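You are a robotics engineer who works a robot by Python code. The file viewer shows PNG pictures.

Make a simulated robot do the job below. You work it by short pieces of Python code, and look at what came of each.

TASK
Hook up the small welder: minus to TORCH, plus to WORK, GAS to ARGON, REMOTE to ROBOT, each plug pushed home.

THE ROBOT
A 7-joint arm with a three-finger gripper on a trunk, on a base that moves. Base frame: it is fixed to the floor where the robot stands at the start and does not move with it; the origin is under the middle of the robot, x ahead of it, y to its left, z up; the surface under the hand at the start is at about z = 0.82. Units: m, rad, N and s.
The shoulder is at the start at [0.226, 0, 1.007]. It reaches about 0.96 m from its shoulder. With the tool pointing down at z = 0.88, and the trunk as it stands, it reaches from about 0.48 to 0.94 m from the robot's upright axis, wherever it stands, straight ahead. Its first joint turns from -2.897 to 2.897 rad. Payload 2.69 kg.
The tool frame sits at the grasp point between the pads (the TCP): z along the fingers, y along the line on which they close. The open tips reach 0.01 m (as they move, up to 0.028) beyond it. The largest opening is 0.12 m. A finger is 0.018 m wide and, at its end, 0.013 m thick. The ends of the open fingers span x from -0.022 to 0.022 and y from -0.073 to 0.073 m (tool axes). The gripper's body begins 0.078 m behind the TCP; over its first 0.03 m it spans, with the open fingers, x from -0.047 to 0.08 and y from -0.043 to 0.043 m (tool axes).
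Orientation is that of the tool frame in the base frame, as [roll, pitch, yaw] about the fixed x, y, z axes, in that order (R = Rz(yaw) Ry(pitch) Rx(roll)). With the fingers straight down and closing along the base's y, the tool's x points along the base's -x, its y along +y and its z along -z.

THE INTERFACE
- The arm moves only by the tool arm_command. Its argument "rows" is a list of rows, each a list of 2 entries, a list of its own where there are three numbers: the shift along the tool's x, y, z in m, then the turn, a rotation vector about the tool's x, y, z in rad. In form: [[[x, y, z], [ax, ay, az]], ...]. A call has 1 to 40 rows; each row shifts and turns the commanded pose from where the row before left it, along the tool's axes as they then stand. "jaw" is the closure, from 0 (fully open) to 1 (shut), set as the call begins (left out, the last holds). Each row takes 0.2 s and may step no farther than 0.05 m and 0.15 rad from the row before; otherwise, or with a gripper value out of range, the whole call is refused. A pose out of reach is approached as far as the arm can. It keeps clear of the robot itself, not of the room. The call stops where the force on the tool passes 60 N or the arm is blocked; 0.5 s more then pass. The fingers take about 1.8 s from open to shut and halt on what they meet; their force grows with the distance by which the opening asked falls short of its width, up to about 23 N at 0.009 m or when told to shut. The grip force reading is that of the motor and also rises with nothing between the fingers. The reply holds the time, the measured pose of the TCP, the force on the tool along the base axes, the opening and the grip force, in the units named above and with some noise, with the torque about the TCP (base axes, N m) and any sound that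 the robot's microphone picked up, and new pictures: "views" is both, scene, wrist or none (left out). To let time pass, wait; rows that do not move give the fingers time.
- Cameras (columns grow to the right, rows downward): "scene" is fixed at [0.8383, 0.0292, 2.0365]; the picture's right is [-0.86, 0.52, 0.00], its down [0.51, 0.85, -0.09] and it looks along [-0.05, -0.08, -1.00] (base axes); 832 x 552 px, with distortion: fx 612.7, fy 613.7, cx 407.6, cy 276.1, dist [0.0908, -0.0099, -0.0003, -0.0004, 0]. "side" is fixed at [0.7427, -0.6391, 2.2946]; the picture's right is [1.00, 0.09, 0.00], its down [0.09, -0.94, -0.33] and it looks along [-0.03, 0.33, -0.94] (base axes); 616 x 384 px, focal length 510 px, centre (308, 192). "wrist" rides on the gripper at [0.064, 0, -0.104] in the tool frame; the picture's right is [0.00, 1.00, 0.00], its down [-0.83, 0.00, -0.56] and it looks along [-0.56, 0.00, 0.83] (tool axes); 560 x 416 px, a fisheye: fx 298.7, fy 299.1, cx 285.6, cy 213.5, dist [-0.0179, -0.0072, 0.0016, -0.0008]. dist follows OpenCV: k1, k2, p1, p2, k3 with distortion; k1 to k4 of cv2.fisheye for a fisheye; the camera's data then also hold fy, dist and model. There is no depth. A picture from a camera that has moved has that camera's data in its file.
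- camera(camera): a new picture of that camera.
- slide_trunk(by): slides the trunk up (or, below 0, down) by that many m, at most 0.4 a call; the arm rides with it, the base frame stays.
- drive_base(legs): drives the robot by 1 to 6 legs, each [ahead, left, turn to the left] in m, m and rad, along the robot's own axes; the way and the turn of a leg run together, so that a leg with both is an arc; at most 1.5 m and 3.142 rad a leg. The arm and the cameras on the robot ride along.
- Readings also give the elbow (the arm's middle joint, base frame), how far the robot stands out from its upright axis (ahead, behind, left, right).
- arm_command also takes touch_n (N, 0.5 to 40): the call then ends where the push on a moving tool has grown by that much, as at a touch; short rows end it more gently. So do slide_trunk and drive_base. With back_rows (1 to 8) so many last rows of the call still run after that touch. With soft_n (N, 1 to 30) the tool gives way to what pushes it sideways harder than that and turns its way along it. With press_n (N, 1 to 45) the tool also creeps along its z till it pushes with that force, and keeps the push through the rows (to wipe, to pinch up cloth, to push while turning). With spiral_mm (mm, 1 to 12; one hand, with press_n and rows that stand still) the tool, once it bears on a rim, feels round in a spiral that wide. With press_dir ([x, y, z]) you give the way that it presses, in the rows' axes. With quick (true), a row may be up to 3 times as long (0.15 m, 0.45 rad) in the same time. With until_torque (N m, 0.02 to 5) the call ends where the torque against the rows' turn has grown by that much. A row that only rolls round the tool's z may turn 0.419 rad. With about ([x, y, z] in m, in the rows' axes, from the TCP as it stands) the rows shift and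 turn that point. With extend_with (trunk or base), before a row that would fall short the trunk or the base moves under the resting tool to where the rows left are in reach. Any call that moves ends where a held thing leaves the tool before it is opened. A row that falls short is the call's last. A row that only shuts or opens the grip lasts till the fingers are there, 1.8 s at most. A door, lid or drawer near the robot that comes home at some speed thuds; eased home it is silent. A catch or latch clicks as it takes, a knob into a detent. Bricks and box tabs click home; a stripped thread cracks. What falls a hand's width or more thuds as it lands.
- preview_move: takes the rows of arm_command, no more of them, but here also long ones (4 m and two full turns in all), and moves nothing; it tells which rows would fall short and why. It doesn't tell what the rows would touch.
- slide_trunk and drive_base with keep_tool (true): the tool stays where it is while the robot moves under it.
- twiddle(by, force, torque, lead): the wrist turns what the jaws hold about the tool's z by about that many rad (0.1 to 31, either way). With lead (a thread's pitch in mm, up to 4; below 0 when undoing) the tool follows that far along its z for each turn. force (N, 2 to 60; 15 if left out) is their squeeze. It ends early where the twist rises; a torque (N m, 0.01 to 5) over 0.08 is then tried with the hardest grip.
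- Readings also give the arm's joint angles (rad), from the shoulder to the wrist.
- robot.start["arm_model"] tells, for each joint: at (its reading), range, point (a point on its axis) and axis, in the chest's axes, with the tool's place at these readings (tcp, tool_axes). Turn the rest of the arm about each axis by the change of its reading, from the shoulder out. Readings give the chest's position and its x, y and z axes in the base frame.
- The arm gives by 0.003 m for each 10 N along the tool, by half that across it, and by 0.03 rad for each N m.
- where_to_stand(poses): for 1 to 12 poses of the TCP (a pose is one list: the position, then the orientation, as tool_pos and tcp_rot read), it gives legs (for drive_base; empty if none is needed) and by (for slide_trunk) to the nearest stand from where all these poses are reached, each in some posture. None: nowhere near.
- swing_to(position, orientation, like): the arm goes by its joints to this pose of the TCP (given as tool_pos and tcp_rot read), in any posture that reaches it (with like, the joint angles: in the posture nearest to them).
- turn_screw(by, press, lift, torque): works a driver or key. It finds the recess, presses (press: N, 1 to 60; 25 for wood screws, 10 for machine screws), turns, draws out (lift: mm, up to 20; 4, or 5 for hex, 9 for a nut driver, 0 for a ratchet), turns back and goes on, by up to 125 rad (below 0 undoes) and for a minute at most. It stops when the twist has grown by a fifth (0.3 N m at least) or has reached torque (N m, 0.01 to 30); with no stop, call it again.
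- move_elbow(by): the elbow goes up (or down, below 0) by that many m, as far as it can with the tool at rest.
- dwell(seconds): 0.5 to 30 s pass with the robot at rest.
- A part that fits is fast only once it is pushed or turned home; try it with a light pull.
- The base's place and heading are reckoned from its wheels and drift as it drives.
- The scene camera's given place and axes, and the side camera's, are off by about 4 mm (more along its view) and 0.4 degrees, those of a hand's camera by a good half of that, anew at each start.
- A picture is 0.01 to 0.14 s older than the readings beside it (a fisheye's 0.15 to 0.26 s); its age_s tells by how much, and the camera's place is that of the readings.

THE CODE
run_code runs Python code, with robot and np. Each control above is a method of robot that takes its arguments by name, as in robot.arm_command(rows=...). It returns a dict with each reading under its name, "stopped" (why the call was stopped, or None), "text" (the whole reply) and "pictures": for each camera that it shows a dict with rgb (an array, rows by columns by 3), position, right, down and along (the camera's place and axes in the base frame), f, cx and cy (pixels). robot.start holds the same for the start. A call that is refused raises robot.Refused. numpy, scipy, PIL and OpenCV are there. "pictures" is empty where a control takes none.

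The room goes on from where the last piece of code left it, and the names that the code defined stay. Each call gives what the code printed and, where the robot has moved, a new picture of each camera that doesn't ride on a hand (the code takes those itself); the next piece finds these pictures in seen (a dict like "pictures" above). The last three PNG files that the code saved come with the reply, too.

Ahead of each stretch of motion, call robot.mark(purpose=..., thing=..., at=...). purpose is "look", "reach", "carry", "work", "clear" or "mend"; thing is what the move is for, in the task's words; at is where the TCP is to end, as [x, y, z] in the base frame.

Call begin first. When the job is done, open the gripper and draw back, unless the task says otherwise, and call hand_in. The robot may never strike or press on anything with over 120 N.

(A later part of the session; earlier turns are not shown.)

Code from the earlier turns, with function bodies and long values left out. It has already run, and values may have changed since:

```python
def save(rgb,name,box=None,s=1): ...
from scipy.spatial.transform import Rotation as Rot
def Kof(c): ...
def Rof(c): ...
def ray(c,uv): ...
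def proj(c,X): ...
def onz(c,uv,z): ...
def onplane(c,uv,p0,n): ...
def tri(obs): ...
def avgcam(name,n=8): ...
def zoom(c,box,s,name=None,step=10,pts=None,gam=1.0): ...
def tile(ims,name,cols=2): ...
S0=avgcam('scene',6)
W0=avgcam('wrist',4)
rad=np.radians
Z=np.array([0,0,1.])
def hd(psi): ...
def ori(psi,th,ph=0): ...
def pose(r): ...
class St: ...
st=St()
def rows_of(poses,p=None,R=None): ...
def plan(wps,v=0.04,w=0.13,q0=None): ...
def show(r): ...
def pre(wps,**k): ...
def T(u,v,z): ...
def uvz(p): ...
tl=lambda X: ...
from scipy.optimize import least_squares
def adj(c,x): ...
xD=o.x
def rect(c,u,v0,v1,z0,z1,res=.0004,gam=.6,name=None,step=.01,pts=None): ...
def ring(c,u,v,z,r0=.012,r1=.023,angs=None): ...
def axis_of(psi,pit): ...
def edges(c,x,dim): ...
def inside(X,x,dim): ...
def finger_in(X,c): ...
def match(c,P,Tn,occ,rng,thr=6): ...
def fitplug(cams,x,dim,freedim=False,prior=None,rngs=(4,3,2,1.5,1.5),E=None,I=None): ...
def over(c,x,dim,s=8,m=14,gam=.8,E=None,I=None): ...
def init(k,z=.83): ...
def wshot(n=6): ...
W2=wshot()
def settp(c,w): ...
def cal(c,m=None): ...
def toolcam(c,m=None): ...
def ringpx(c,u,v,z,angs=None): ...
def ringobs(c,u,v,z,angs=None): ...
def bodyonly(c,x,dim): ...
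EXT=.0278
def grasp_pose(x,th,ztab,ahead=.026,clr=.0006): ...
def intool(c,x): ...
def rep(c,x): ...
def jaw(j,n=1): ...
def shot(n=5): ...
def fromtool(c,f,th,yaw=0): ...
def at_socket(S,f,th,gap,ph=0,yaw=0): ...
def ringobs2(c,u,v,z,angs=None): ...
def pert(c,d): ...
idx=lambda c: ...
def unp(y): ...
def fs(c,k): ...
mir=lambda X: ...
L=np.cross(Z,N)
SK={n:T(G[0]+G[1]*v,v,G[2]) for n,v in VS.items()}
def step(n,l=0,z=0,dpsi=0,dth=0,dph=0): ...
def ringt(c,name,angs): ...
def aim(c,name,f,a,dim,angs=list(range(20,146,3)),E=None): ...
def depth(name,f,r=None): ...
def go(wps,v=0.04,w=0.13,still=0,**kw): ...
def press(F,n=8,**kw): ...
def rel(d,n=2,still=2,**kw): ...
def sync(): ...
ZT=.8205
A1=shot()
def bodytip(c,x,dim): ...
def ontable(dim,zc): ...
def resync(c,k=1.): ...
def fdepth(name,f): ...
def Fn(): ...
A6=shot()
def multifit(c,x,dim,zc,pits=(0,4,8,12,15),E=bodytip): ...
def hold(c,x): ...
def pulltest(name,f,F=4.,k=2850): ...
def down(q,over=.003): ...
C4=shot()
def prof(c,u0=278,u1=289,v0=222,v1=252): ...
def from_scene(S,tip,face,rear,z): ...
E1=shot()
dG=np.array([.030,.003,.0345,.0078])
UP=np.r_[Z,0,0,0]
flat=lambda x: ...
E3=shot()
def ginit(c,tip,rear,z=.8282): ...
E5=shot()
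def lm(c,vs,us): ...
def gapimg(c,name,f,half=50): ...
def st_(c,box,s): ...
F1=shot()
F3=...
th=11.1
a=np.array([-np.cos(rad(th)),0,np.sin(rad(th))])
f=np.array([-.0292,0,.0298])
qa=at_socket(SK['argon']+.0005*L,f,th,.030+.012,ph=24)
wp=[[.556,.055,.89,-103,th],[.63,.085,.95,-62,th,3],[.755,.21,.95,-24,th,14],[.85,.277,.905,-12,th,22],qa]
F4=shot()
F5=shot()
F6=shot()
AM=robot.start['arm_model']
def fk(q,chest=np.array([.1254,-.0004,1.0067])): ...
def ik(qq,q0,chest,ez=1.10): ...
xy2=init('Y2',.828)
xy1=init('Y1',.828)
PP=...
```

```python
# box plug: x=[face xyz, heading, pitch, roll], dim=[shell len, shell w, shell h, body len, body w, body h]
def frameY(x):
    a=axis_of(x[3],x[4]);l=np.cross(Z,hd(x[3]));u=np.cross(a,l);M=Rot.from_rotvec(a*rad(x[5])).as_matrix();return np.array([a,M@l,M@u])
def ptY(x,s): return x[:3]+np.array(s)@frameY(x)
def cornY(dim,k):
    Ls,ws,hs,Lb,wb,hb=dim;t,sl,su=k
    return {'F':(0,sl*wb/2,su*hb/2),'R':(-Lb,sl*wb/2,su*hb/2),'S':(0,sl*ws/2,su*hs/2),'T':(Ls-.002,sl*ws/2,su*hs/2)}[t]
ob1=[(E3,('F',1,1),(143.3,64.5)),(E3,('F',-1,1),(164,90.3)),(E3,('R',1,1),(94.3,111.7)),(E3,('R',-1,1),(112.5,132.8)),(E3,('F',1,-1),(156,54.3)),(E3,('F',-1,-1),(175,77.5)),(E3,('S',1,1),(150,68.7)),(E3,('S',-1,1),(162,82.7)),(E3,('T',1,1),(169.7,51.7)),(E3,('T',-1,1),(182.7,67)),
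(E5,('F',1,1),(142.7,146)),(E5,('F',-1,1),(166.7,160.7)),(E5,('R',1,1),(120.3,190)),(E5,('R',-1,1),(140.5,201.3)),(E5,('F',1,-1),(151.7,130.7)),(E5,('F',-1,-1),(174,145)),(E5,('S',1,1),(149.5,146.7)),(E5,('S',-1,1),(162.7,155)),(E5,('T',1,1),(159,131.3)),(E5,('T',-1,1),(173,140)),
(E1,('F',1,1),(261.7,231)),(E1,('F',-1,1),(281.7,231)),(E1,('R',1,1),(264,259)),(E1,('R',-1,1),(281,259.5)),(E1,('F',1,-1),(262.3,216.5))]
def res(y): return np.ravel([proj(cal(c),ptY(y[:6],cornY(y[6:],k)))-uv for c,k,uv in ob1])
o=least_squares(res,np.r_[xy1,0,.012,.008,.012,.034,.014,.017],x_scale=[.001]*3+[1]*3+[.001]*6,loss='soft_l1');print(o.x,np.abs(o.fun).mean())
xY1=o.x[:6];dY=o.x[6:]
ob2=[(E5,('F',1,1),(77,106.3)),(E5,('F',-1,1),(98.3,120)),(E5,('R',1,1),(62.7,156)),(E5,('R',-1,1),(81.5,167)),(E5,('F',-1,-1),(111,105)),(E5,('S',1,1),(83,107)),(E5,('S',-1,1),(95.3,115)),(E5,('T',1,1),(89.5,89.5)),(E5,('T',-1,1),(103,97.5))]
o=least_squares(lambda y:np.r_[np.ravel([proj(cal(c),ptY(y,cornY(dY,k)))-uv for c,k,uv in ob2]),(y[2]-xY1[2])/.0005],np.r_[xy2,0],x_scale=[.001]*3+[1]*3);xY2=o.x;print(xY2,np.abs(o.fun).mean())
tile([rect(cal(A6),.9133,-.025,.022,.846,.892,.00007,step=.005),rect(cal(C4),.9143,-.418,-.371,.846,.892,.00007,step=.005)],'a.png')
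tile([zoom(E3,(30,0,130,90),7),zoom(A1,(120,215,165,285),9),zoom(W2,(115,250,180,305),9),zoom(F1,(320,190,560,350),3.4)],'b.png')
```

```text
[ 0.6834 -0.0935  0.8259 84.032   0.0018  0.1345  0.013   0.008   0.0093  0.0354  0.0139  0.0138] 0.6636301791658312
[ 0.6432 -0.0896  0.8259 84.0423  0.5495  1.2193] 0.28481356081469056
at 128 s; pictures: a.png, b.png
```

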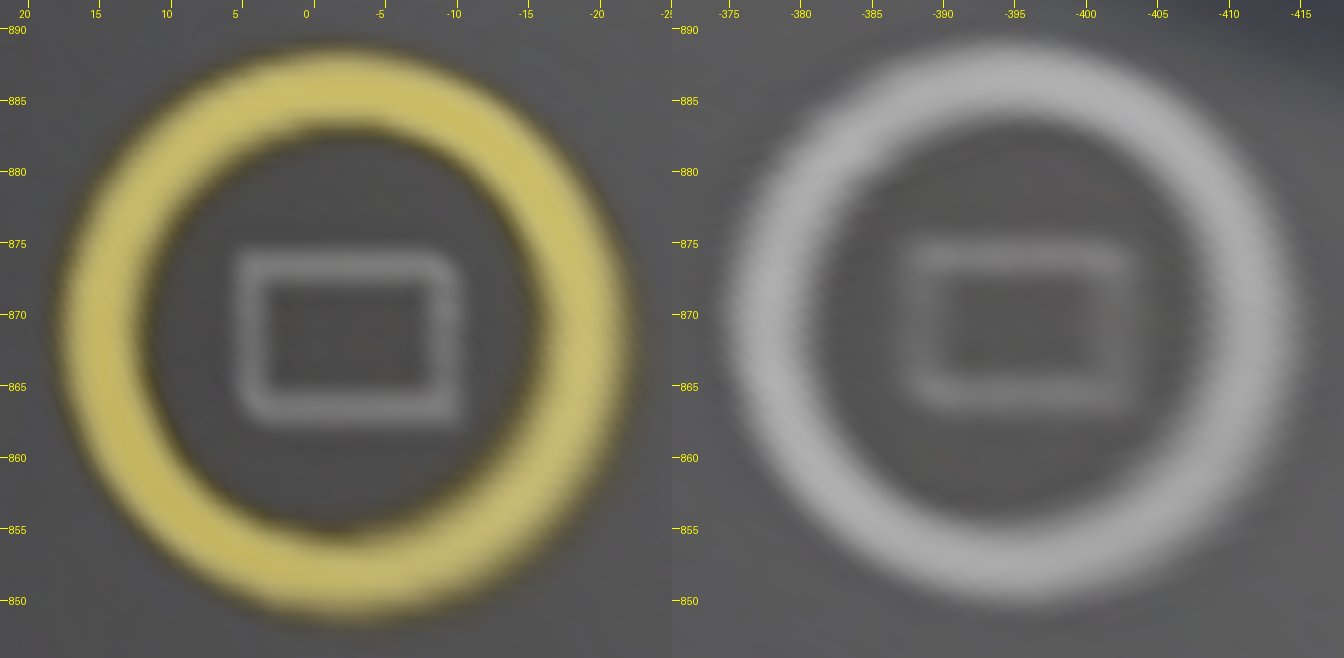

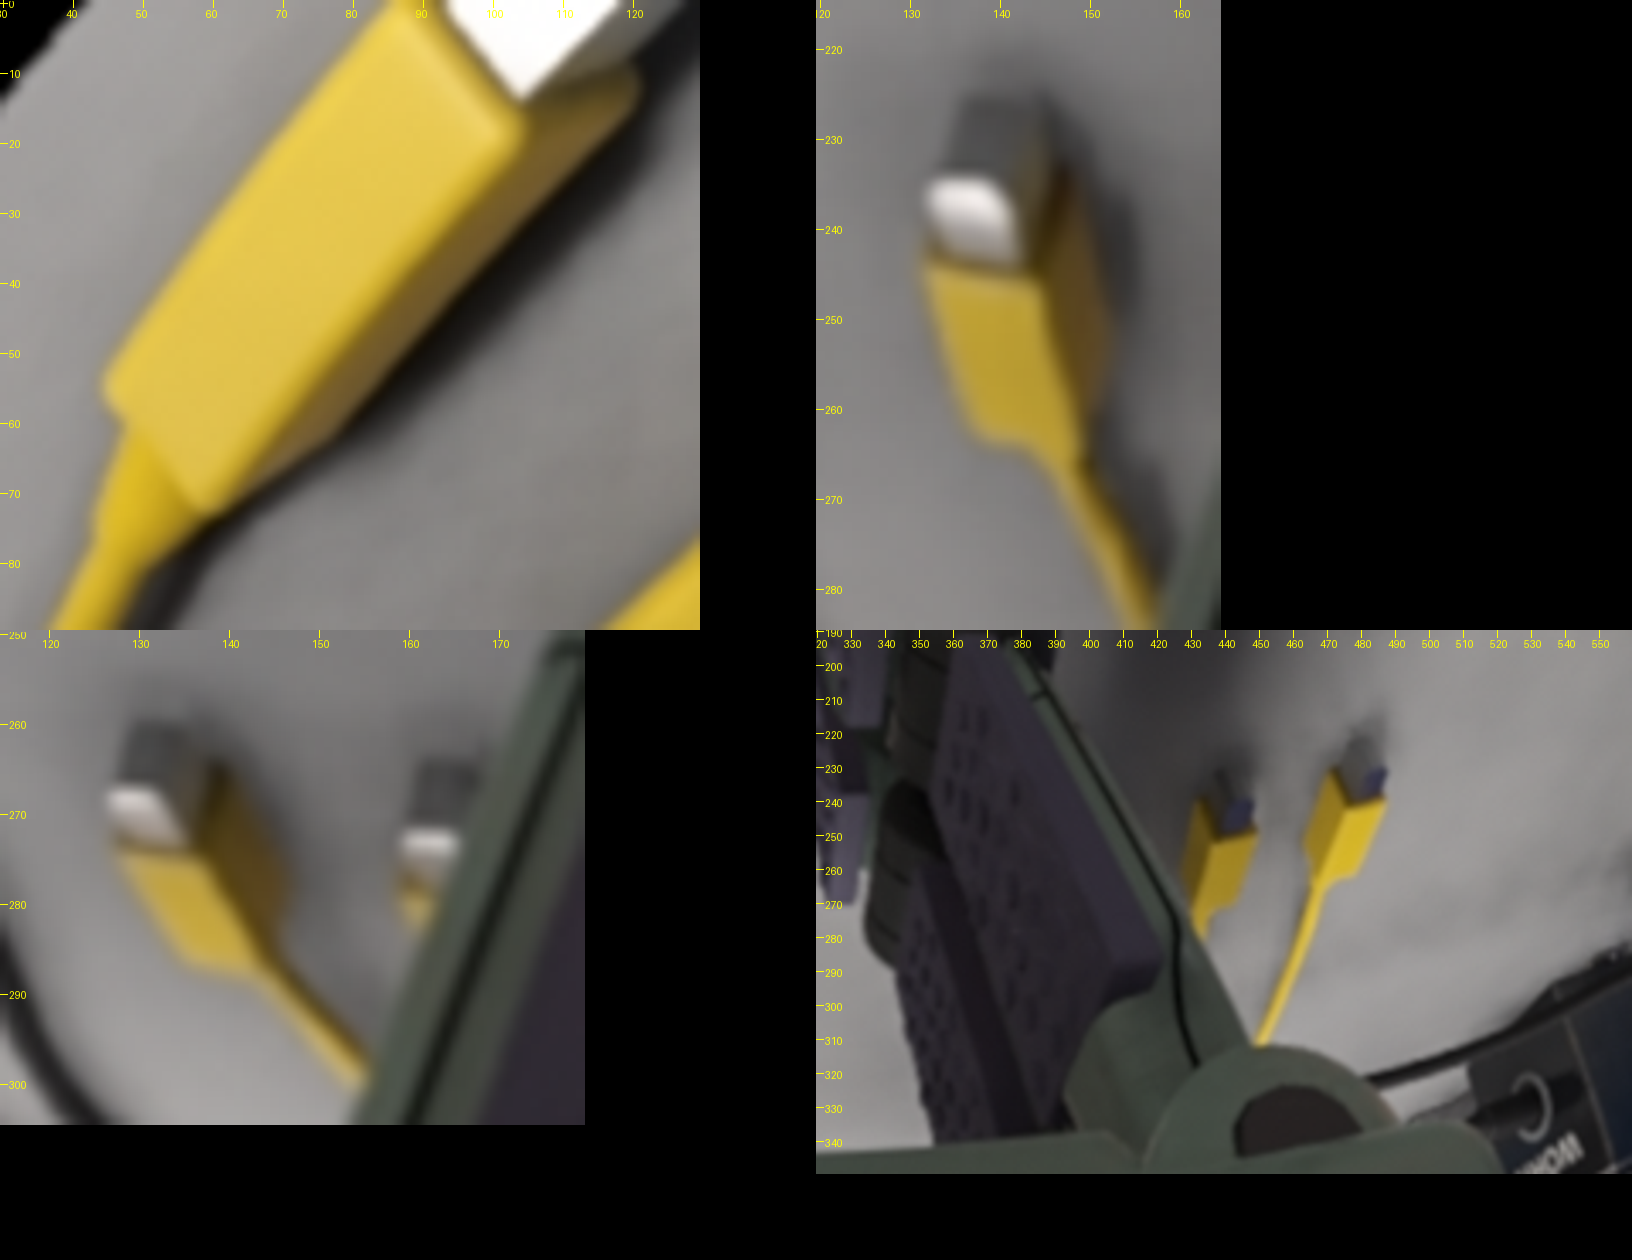

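```python
def wireY(x,dim,ch=.0015,cl=.0025):
    Ls,ws,hs,Lb,wb,hb=dim;E=[];sq=[(1,1),(-1,1),(-1,-1),(1,-1)]
    lv=[(-Lb,wb,hb),(0,wb,hb),(0,ws,hs),(Ls-cl,ws,hs),(Ls,ws-2*ch,hs-2*ch)]
    P=[[ptY(x,(s,i*w/2,j*h/2)) for i,j in sq] for s,w,h in lv]
    for k in range(5):
        for i in range(4):
            E.append((P[k][i],P[k][(i+1)%4]))
            if k in(0,2,3):E.append((P[k][i],P[k+1][i]))
    return E
def insideY(X,x,dim,ch=.0015,cl=.0025):
    Ls,ws,hs,Lb,wb,hb=dim;q=(X-x[:3])@frameY(x).T;s=q[...,0];l=abs(q[...,1]);u=abs(q[...,2]);e=1e-4;t=np.clip((s-Ls+cl)/cl,0,1)*ch
    return ((s<-e)&(s>-Lb+e)&(l<wb/2-e)&(u<hb/2-e))|((s>=-e)&(s<Ls-e)&(l<ws/2-t-e)&(u<hs/2-t-e))|((s<=-Lb+e)&(s>-Lb-.014)&(np.hypot(l,u)<.006+(s+Lb)*.22))
def edgesY(c,x,dim):
    P=[];Tn=[]
    for (A,B),n in zip(wireY(x,dim),[5,10]*4+[5]*4+[3,4]*4+[3,1]*4+[3]*4):
        for t in (np.arange(n)+.5)/n: P.append(A+t*(B-A));Tn.append((B-A)/np.linalg.norm(B-A))
    return np.array(P),np.array(Tn)
def overY(c,x,dim,s=8,m=8,gam=.8): return over(c,x,dim,s,m,gam,E=edgesY,I=insideY)
ims=[]
dY=np.array([.013,.008,.0115,.035,.0137,.016])
for c,ob,x0 in((E3,[o_ for o_ in ob1 if o_[0] is E3],xY1),(E5,[o_ for o_ in ob1 if o_[0] is E5],xY1),(E1,[o_ for o_ in ob1 if o_[0] is E1],xY1),(E5,ob2,xY2),
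   (A1,[(A1,('F',1,1),(131.3,243.7)),(A1,('F',-1,1),(144.7,245.7)),(A1,('R',1,1),(137.3,263.3))],xY2),(W2,[(W2,('F',1,1),(126.5,274)),(W2,('F',-1,1),(137.5,274.8)),(W2,('R',1,1),(135.3,286.8))],xY2)):
    ob=[o_ for o_ in ob if o_[1][2]==1]
    mk=lambda y:np.r_[y[:2],.8283,y[2],0,0]
    o=least_squares(lambda y:np.ravel([proj(cal(c),ptY(mk(y),cornY(dY,k)))-uv for _,k,uv in ob]),x0[[0,1,3]],x_scale=[.001,.001,1]);print(o.x,np.abs(o.fun).mean().round(2))
    uv=proj(cal(c),edgesY(c,mk(o.x),dY)[0]);ims.append(overY(cal(c),mk(o.x),dY,520/(np.ptp(uv,axis=0).max()+16)))
tile(ims,'a.png',3)
```

```text
[ 0.6839 -0.0917 84.2843] 0.45
[ 0.6833 -0.0904 84.054 ] 0.48
[ 0.6832 -0.0892 84.0564] 0.16
[ 0.6448 -0.0868 83.9586] 0.52
[ 0.6432 -0.0846 84.5877] 0.35
[ 0.6475 -0.0815 85.4022] 0.2
at 128 s; pictures: a.png
```

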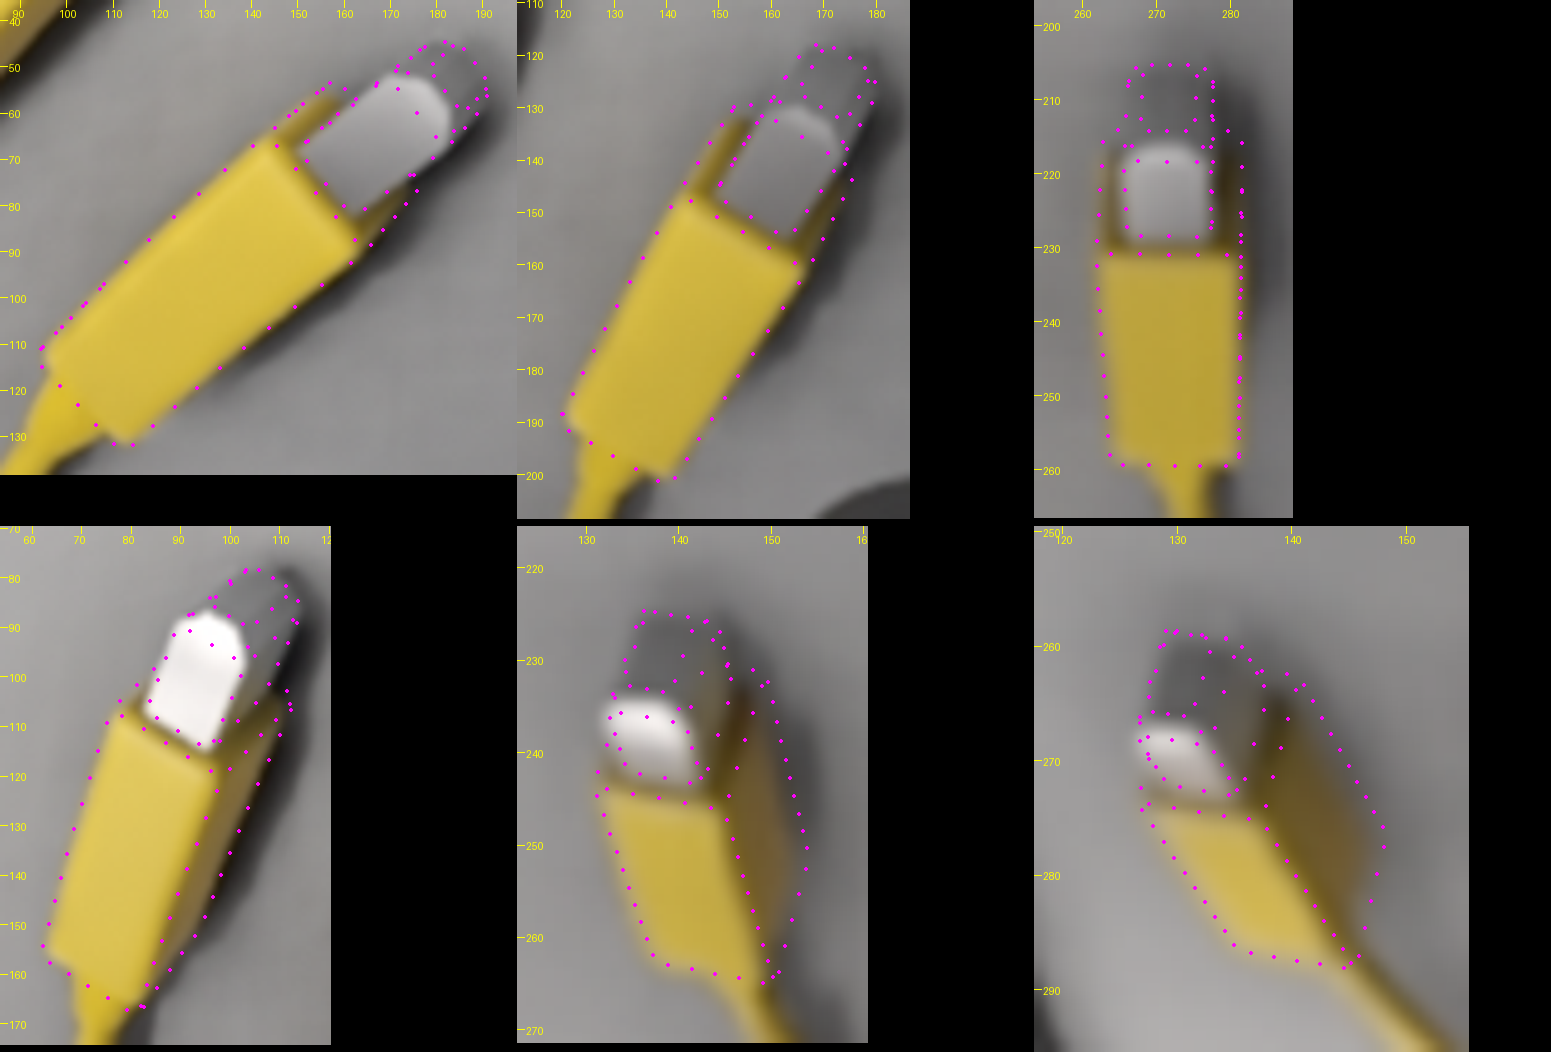

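```python
wp=[step(-.010,-.012,.028),[.80,.235,.965,-8,8,10],[.66,.19,.99,0,0,0]]
robot.mark(purpose='clear',thing='green plug in ARGON',at=wp[-1][:3])
jaw(.72)
r=go(wp,v=.04,w=.14)
ch=np.array(r['chest position']);qa0=np.array(r['joint angles'])
qs=np.array([.655,.058,.965,84,0,0])
qb,e=ik(qs,qa0+[0,0,0,0,0,0,-1.5],ch,1.11);qb[4]+=np.pi;qb[5]*=-1;qb[6]+=np.pi;qb,e=ik(qs,qb,ch,1.11);print(qb,e)
for t in np.linspace(0,1,11):
    p,R,pts=fk(qa0+(qb-qa0)*t,ch);print(uvz(p),R[:,2])
```

```text
t 129.6 stop None pos [0.9436 0.2699 0.8923] F [-0.5, 0.3, -0.9] M [0.0, 0.01, -0.02] w 0.0343 g 0.0 
   q [0.138, 1.63, -1.367, 0.836, -1.557, 1.311, -2.217] elb [0.5834, -0.0134, 1.0401]
t 132.1 stop None pos [0.6594 0.1879 0.9899] F [0.2, -0.6, -0.1] M [0.0, -0.03, 0.01] w 0.0343 g 0.1 
   q [0.517, 1.862, -1.246, 1.742, -1.223, 1.82, -1.822] elb [0.5376, -0.1396, 1.1233]
   err mm [-0.6 -2.1 -0.1] deg [ 0.15 -0.52 -0.15]
[ 0.8687  1.8224 -1.2342  1.9129  1.9287 -1.7905 -0.3392] 0.0
[0.6122 0.3096 0.9905] [ 0.0069  0.0042 -1.    ]
[0.5504 0.382  1.014 ] [-0.199   0.4118 -0.8893]
[0.511  0.4401 1.0821] [-0.321   0.7416 -0.5891]
[0.5175 0.4758 1.1695] [-0.2681  0.941  -0.2067]
[0.5731 0.486  1.2415] [-0.0295  0.9935  0.11  ]
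[0.659  0.4716 1.2682] [0.3175 0.9188 0.2345]
[0.7422 0.4368 1.2378] [0.6386 0.7607 0.1162]
[0.7894 0.3867 1.1613] [ 0.7992  0.5676 -0.1978]
[0.7812 0.3258 1.0683] [ 0.722   0.3737 -0.5822]
[0.7207 0.2569 0.9941] [ 0.4217  0.1886 -0.8869]
[0.6319 0.1819 0.965 ] [ 0. -0. -1.]
at 132 s; pictures: scene, side
```

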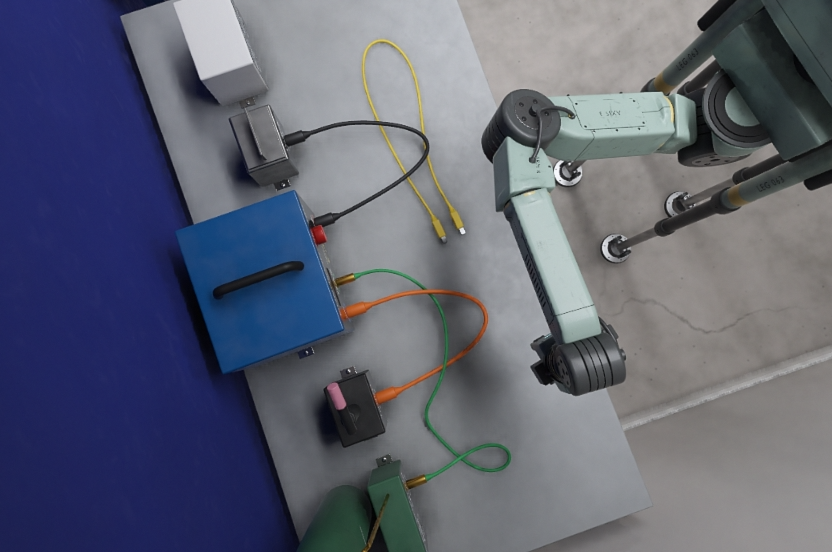

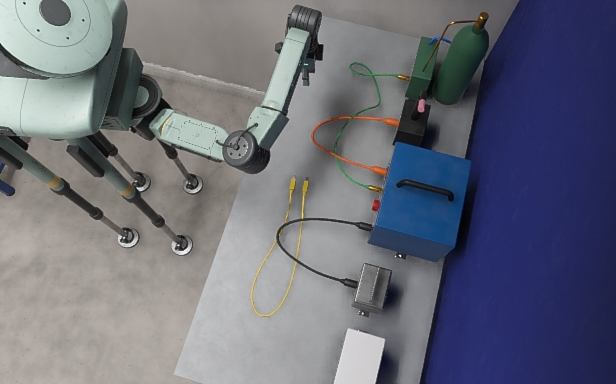

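```python
print('wall',uvz(onz(S0,(625,428),0)),uvz(onz(S0,(830,350),0)))
robot.mark(purpose='reach',thing='yellow cable, plug for REMOTE',at=[.69,-.108,.857])
try:
    r=robot.swing_to(position=qs[:3].tolist(),orientation=Rot.from_matrix(ori(*qs[3:])).as_euler('xyz').tolist(),like=qb.tolist())
    st.r=r;show(r);print(r['text']);st.q=qs.copy();st.p=qs[:3].copy();st.R=ori(*qs[3:])
except robot.Refused as ex: print('refused',ex)
```

```text
wall [0.2663 0.7191 0.    ] [-0.426   0.7012  0.    ]
t 137.9 stop None pos [0.6552 0.057  0.9647] F [-0.5, -0.1, 0.3] M [0.0, -0.01, 0.03] w 0.0343 g 0.1 
   q [0.867, 1.824, -1.236, 1.906, 1.932, -1.792, -0.342] elb [0.474, -0.2418, 1.111]
time_s: 137.9
tool_pos: [0.6552, 0.057, 0.9647]
tcp_rot: [3.137, 0.0, -1.679]
ft_force: [-0.5, -0.1, 0.3]
moment: [0.0, -0.01, 0.03]
gripper_width: 0.0343
grasp_force: 0.1
joint angles: [0.867, 1.824, -1.236, 1.906, 1.932, -1.792, -0.342]
elbow: [0.474, -0.2418, 1.111]
trunk travel left (down, up): [-0.586, 0.027]
robot x, y, heading: [0.0012, 0.0027, -0.0]
stands out: [0.705, 0.306, 0.306, 0.307]
chest position: [0.1268, -0.0002, 1.0086]
chest axes: [[1.0, 0.0, 0.0], [0.0, 1.0, 0.0], [0.0, 0.0, 1.0]]
at 138 s; pictures: scene, side
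```

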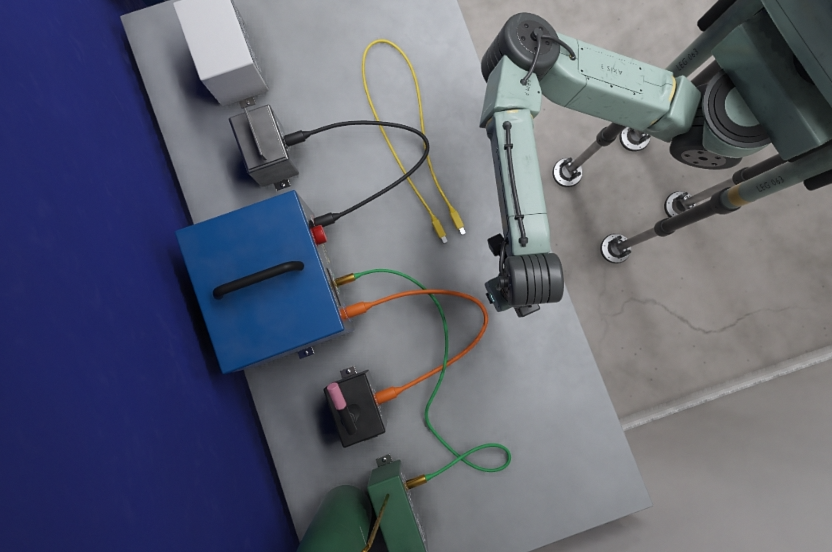

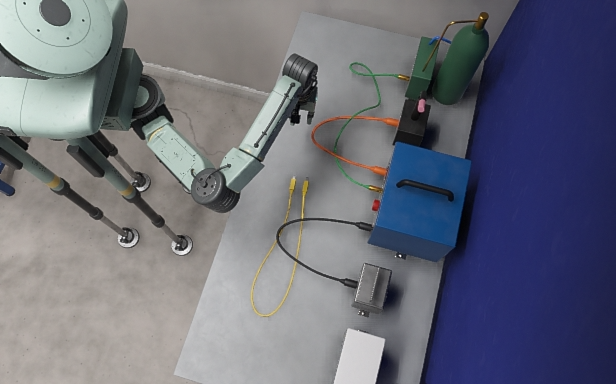

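```python
b0=np.array(st.r['robot x, y, heading'])
r=robot.drive_base(legs=[[.03,-.165,0]]);st.r=r;show(r);print(r['robot x, y, heading'],r['chest position'],r['chest axes'])
H1=shot();p,R=H1['tp'];psi=np.degrees(np.arctan2(-R[0,1],R[1,1]));print(psi)
b1=np.array(r['robot x, y, heading']);st.q=np.r_[p,84+np.degrees(b1[2]-b0[2]),0,0];st.p=p.copy();st.R=ori(*st.q[3:])
dY=np.array([.013,.008,.0115,.035,.0137,.0145])
xY1=np.array([.6834,-.0912,.8276,84.1,0,0]);xY2=np.array([.6445,-.0872,.8276,84.1,0,0])
zoom(H1,(0,0,560,416),2.6,'a.png',20,pts=np.r_[proj(cal(H1),edgesY(H1,xY1,dY)[0][::3]),proj(cal(H1),edgesY(H1,xY2,dY)[0][::3]),proj(cal(H1),np.array([SK[k] for k in('gas','minus','torch','argon')]))])
```

```text
t 140.1 stop None pos [ 0.6863 -0.1057  0.9652] F [-0.2, -0.3, 0.1] M [-0.03, 0.0, 0.02] w 0.0343 g 0.1 
   q [0.867, 1.822, -1.234, 1.906, 1.93, -1.792, -0.342] elb [0.5064, -0.4058, 1.1084]
[0.0327, -0.16, 0.003] [0.1577, -0.1624, 1.0085] [[1.0, -0.0013, 0.0001], [0.0013, 1.0, 0.0001], [-0.0001, -0.0001, 1.0]]
   cam-vs-reading [ 1.4  0.7 -0.2] [-0.08  0.11  0.05]
83.82357768677394
at 140 s; pictures: scene, side, a.png
```

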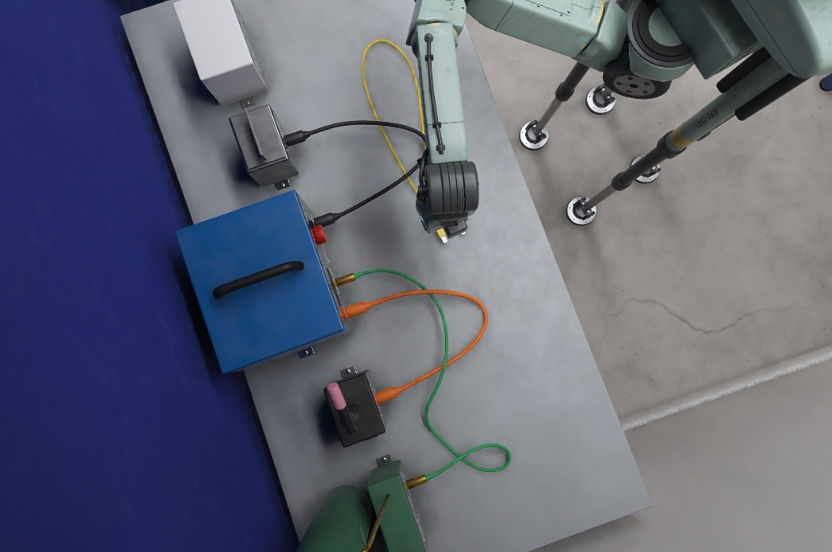

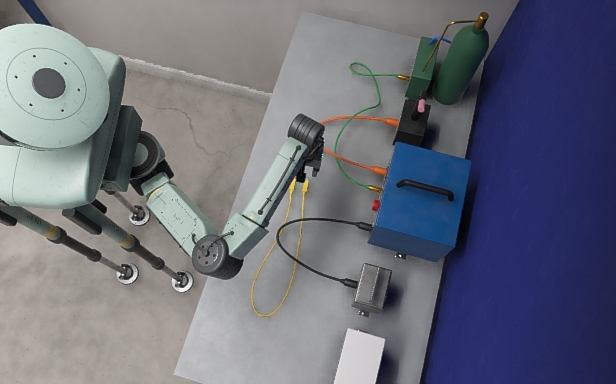

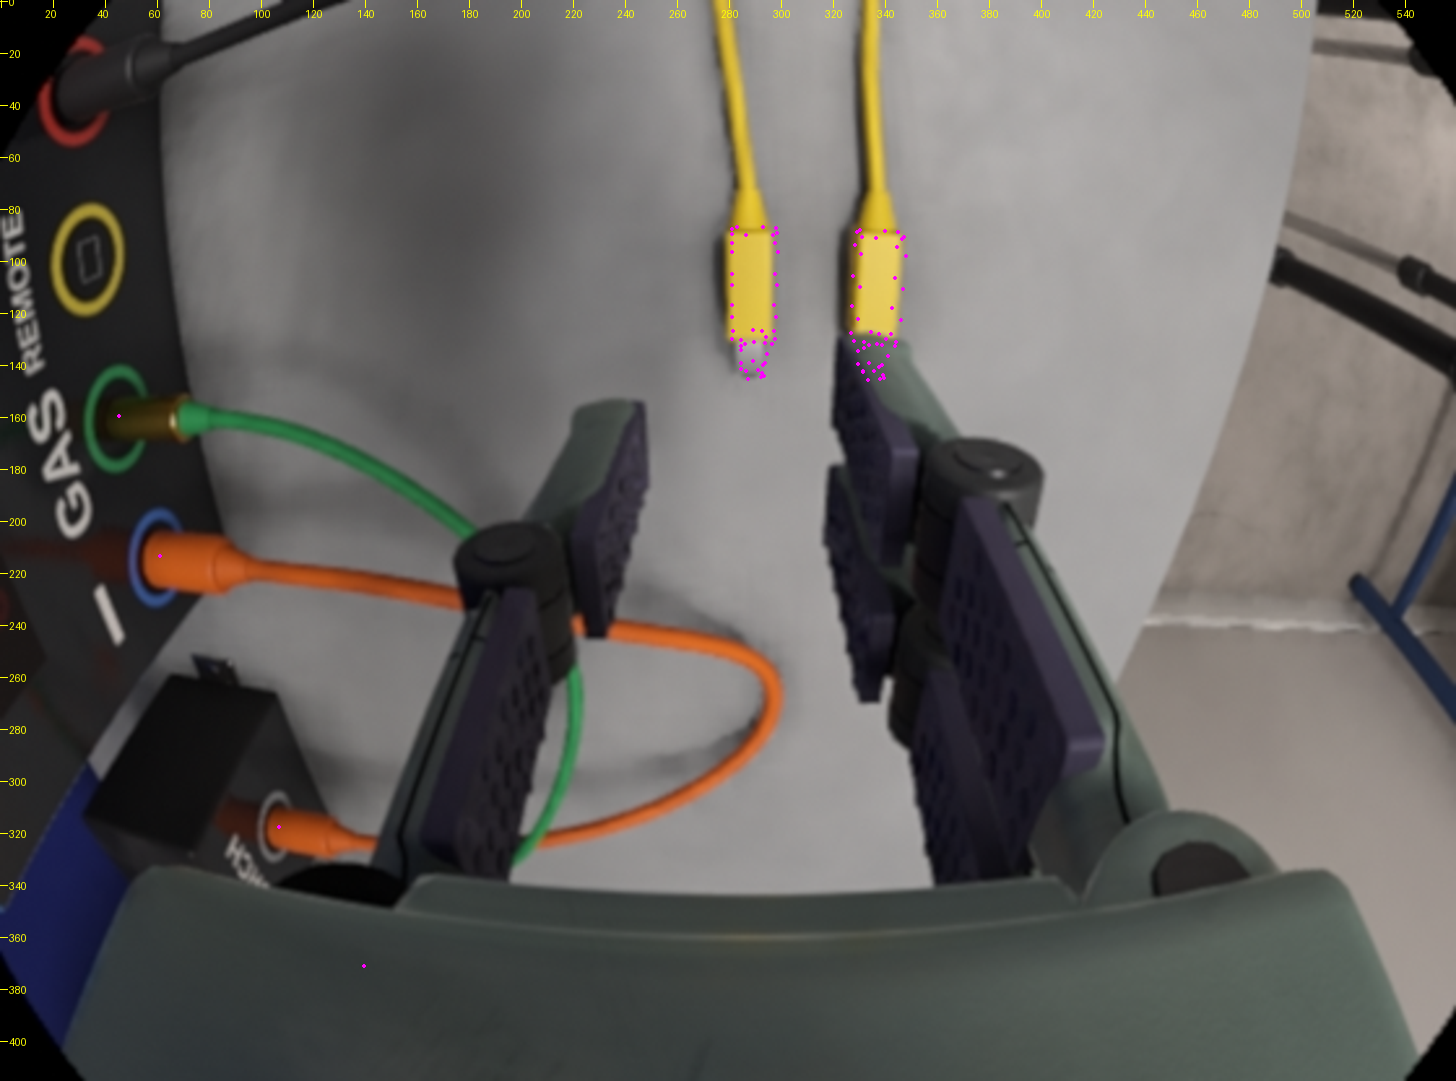

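```python
def fitY(c,x,dim,rngs=(3,2,1.5,1.2),zc=.8276,sp=.5):
    o=fitplug([cal(c)],x,dim,E=edgesY,I=insideY,rngs=rngs,prior=lambda x:np.r_[[(x[2]-dim[3]*np.sin(rad(max(x[4],0)))-zc)/.0005]*8,x[4]/sp,[x[5]/.5]*3]);print(o[0],o[2]);return o[0]
xY1=fitY(H1,xY1,dY);xY2=fitY(H1,xY2,dY)
print(ring(cal(H1),.9135,-.002,.869))
h=hd(xY1[3]);lat=np.cross(Z,h);LAT=np.r_[lat,0,0,0]
qt=np.r_[xY1[:3]-.018*h-.0055*lat,xY1[3],0,0];qt[2]=ZT+EXT+.0078
r=go([qt+.03*UP,qt],v=.025,still=1)
H2=shot();xY1=fitY(H2,xY1,dY);rep(H2,xY1)
overY(cal(H2),xY1,dY,6,65).save('b.png')
```

```text
[ 0.6847 -0.0918  0.8276 84.6213  0.0413 -0.013 ] 0.19
[ 0.6447 -0.0886  0.8276 86.4832 -0.0462  0.0105] 0.14
(array([-0.0012,  0.8691,  0.017 ]), 72, 0.02)
t 141.6 stop None pos [ 0.6868 -0.1108  0.8563] F [-1.1, 0.5, 0.4] M [-0.01, -0.03, 0.04] w 0.0343 g 0.1 
   q [0.899, 1.679, -1.412, 2.023, 1.74, -1.665, -0.332] elb [0.5049, -0.4213, 1.0523]
   err mm [-1.7 -0.6  0.2] deg [ 0.19  0.19 -0.3 ]
   cam-vs-reading [0.2 1.6 0.4] [-0.19  0.17 -0.06]
[ 0.6834 -0.0921  0.8276 84.7251  0.0095 -0.0024] 0.2
face [-17.5   5.1  28.9] rel tilt 0.1 yaw 0.4
at 142 s; pictures: scene, side, b.png
```

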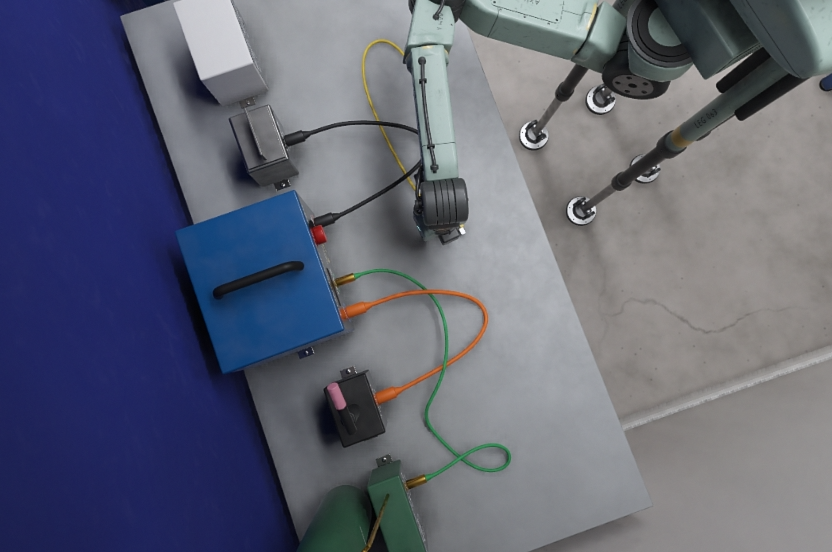

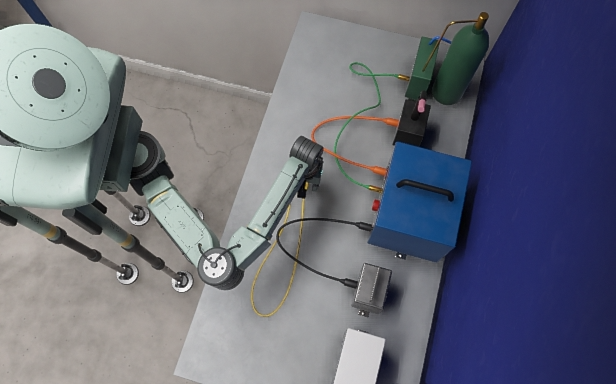

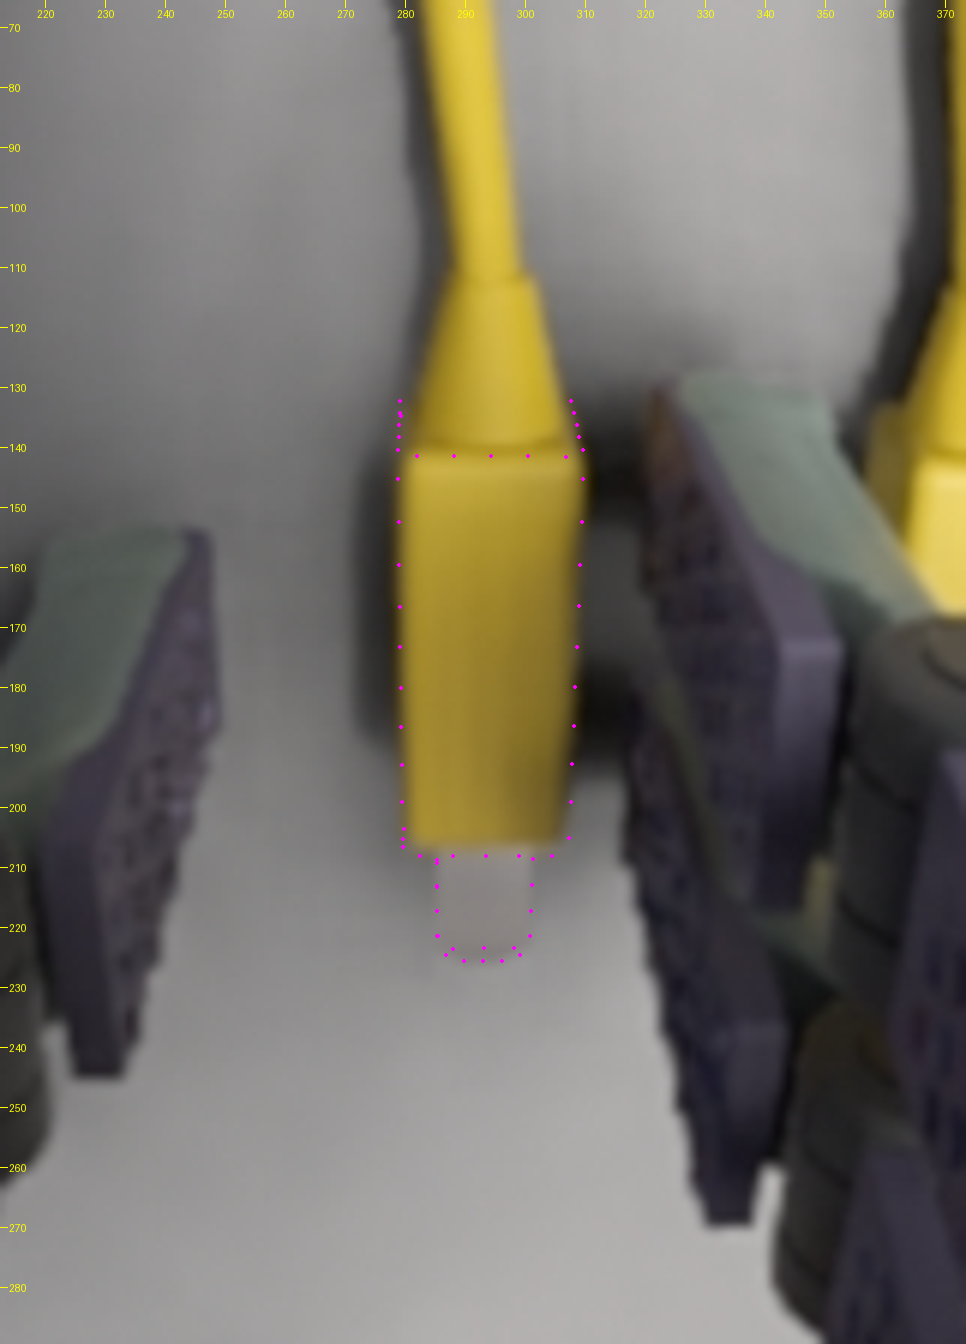

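```python
q0=st.q.copy()
robot.mark(purpose='work',thing='yellow plug, rolled a quarter turn to match REMOTE',at=(q0-.040*LAT+.01*UP)[:3].tolist())
r=go([q0-.005*LAT+.0012*UP,q0-.022*LAT+.0062*UP],v=.0045)
H3=shot();zoom(H3,(220,60,380,280),6,'b.png',gam=.75)
```

```text
t 143.1 stop None pos [ 0.7092 -0.1122  0.8612] F [0.0, 0.2, -0.2] M [0.0, 0.01, 0.01] w 0.0343 g 0.0 
   q [0.871, 1.688, -1.417, 1.944, 1.74, -1.669, -0.382] elb [0.5164, -0.4159, 1.0565]
   err mm [-1.2  0.1 -1.1] deg [ 0.19  0.19 -0.3 ]
   cam-vs-reading [0.1 0.4 0.8] [-0.09  0.08 -0.01]
at 143 s; pictures: scene, side, b.png
```

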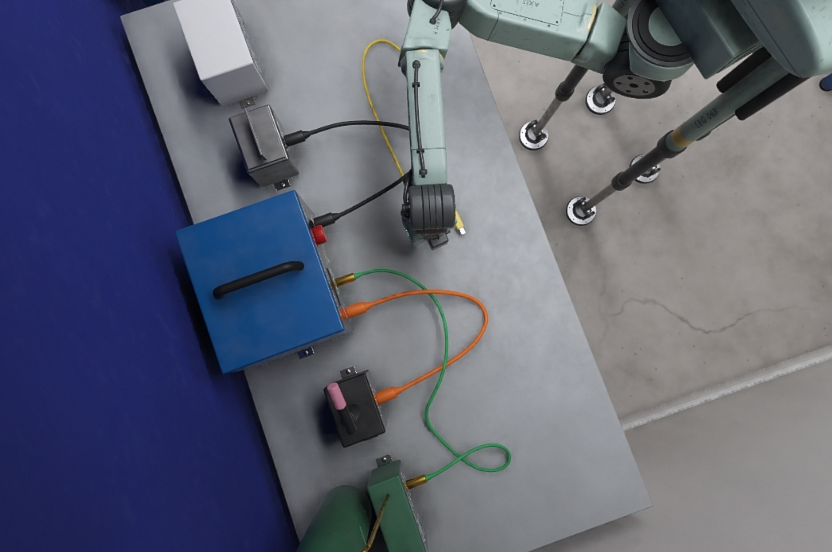

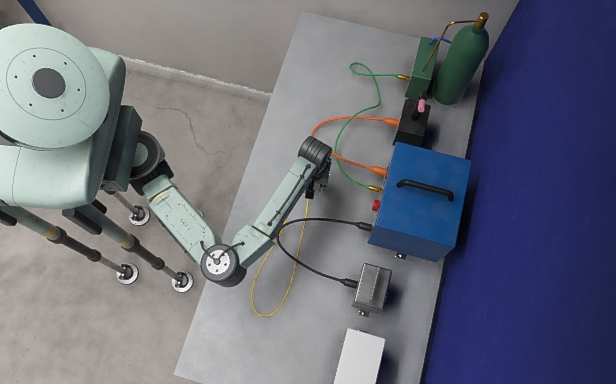

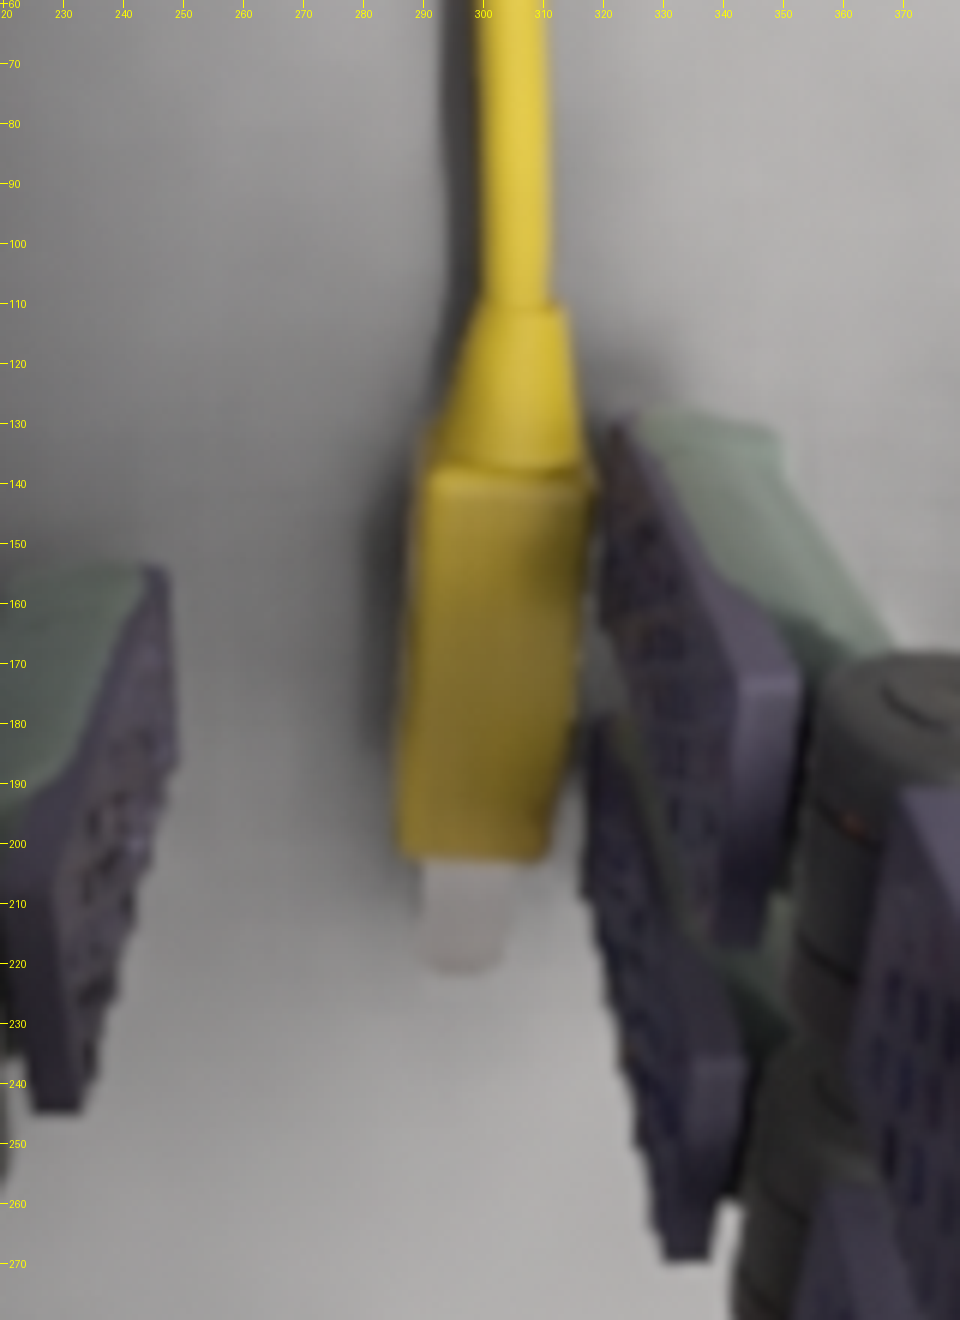

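```python
H3=shot(10)
x0=np.r_[onz(cal(H3),(298,203),.835),80.5,0,0];x0[2]=.8276
o=fitplug([cal(H3)],x0,dY,E=edgesY,I=insideY,rngs=(3,2,1.5,1.2),prior=lambda x:np.r_[[(x[2]-.8276)/.001]*8]);print(o[0],o[2]);rep(H3,o[0])
Dn=adj(avgcam('side',6),xD)
tile([overY(cal(H3),o[0],dY,9,12),zoom(H3,(272,116,332,235),9,gam=1.2),zoom(H2,(265,116,325,235),9,gam=1.2)],'b.png',3)
```

```text
cam-vs-reading [0.1 0.4 0.8] [-0.09  0.08 -0.01]
[ 0.7031 -0.0929  0.8276 80.5717  4.672   0.573 ] 0.35
face [-18.4   7.9  34.1] rel tilt -4.6 yaw -3.7
at 143 s; pictures: b.png
```

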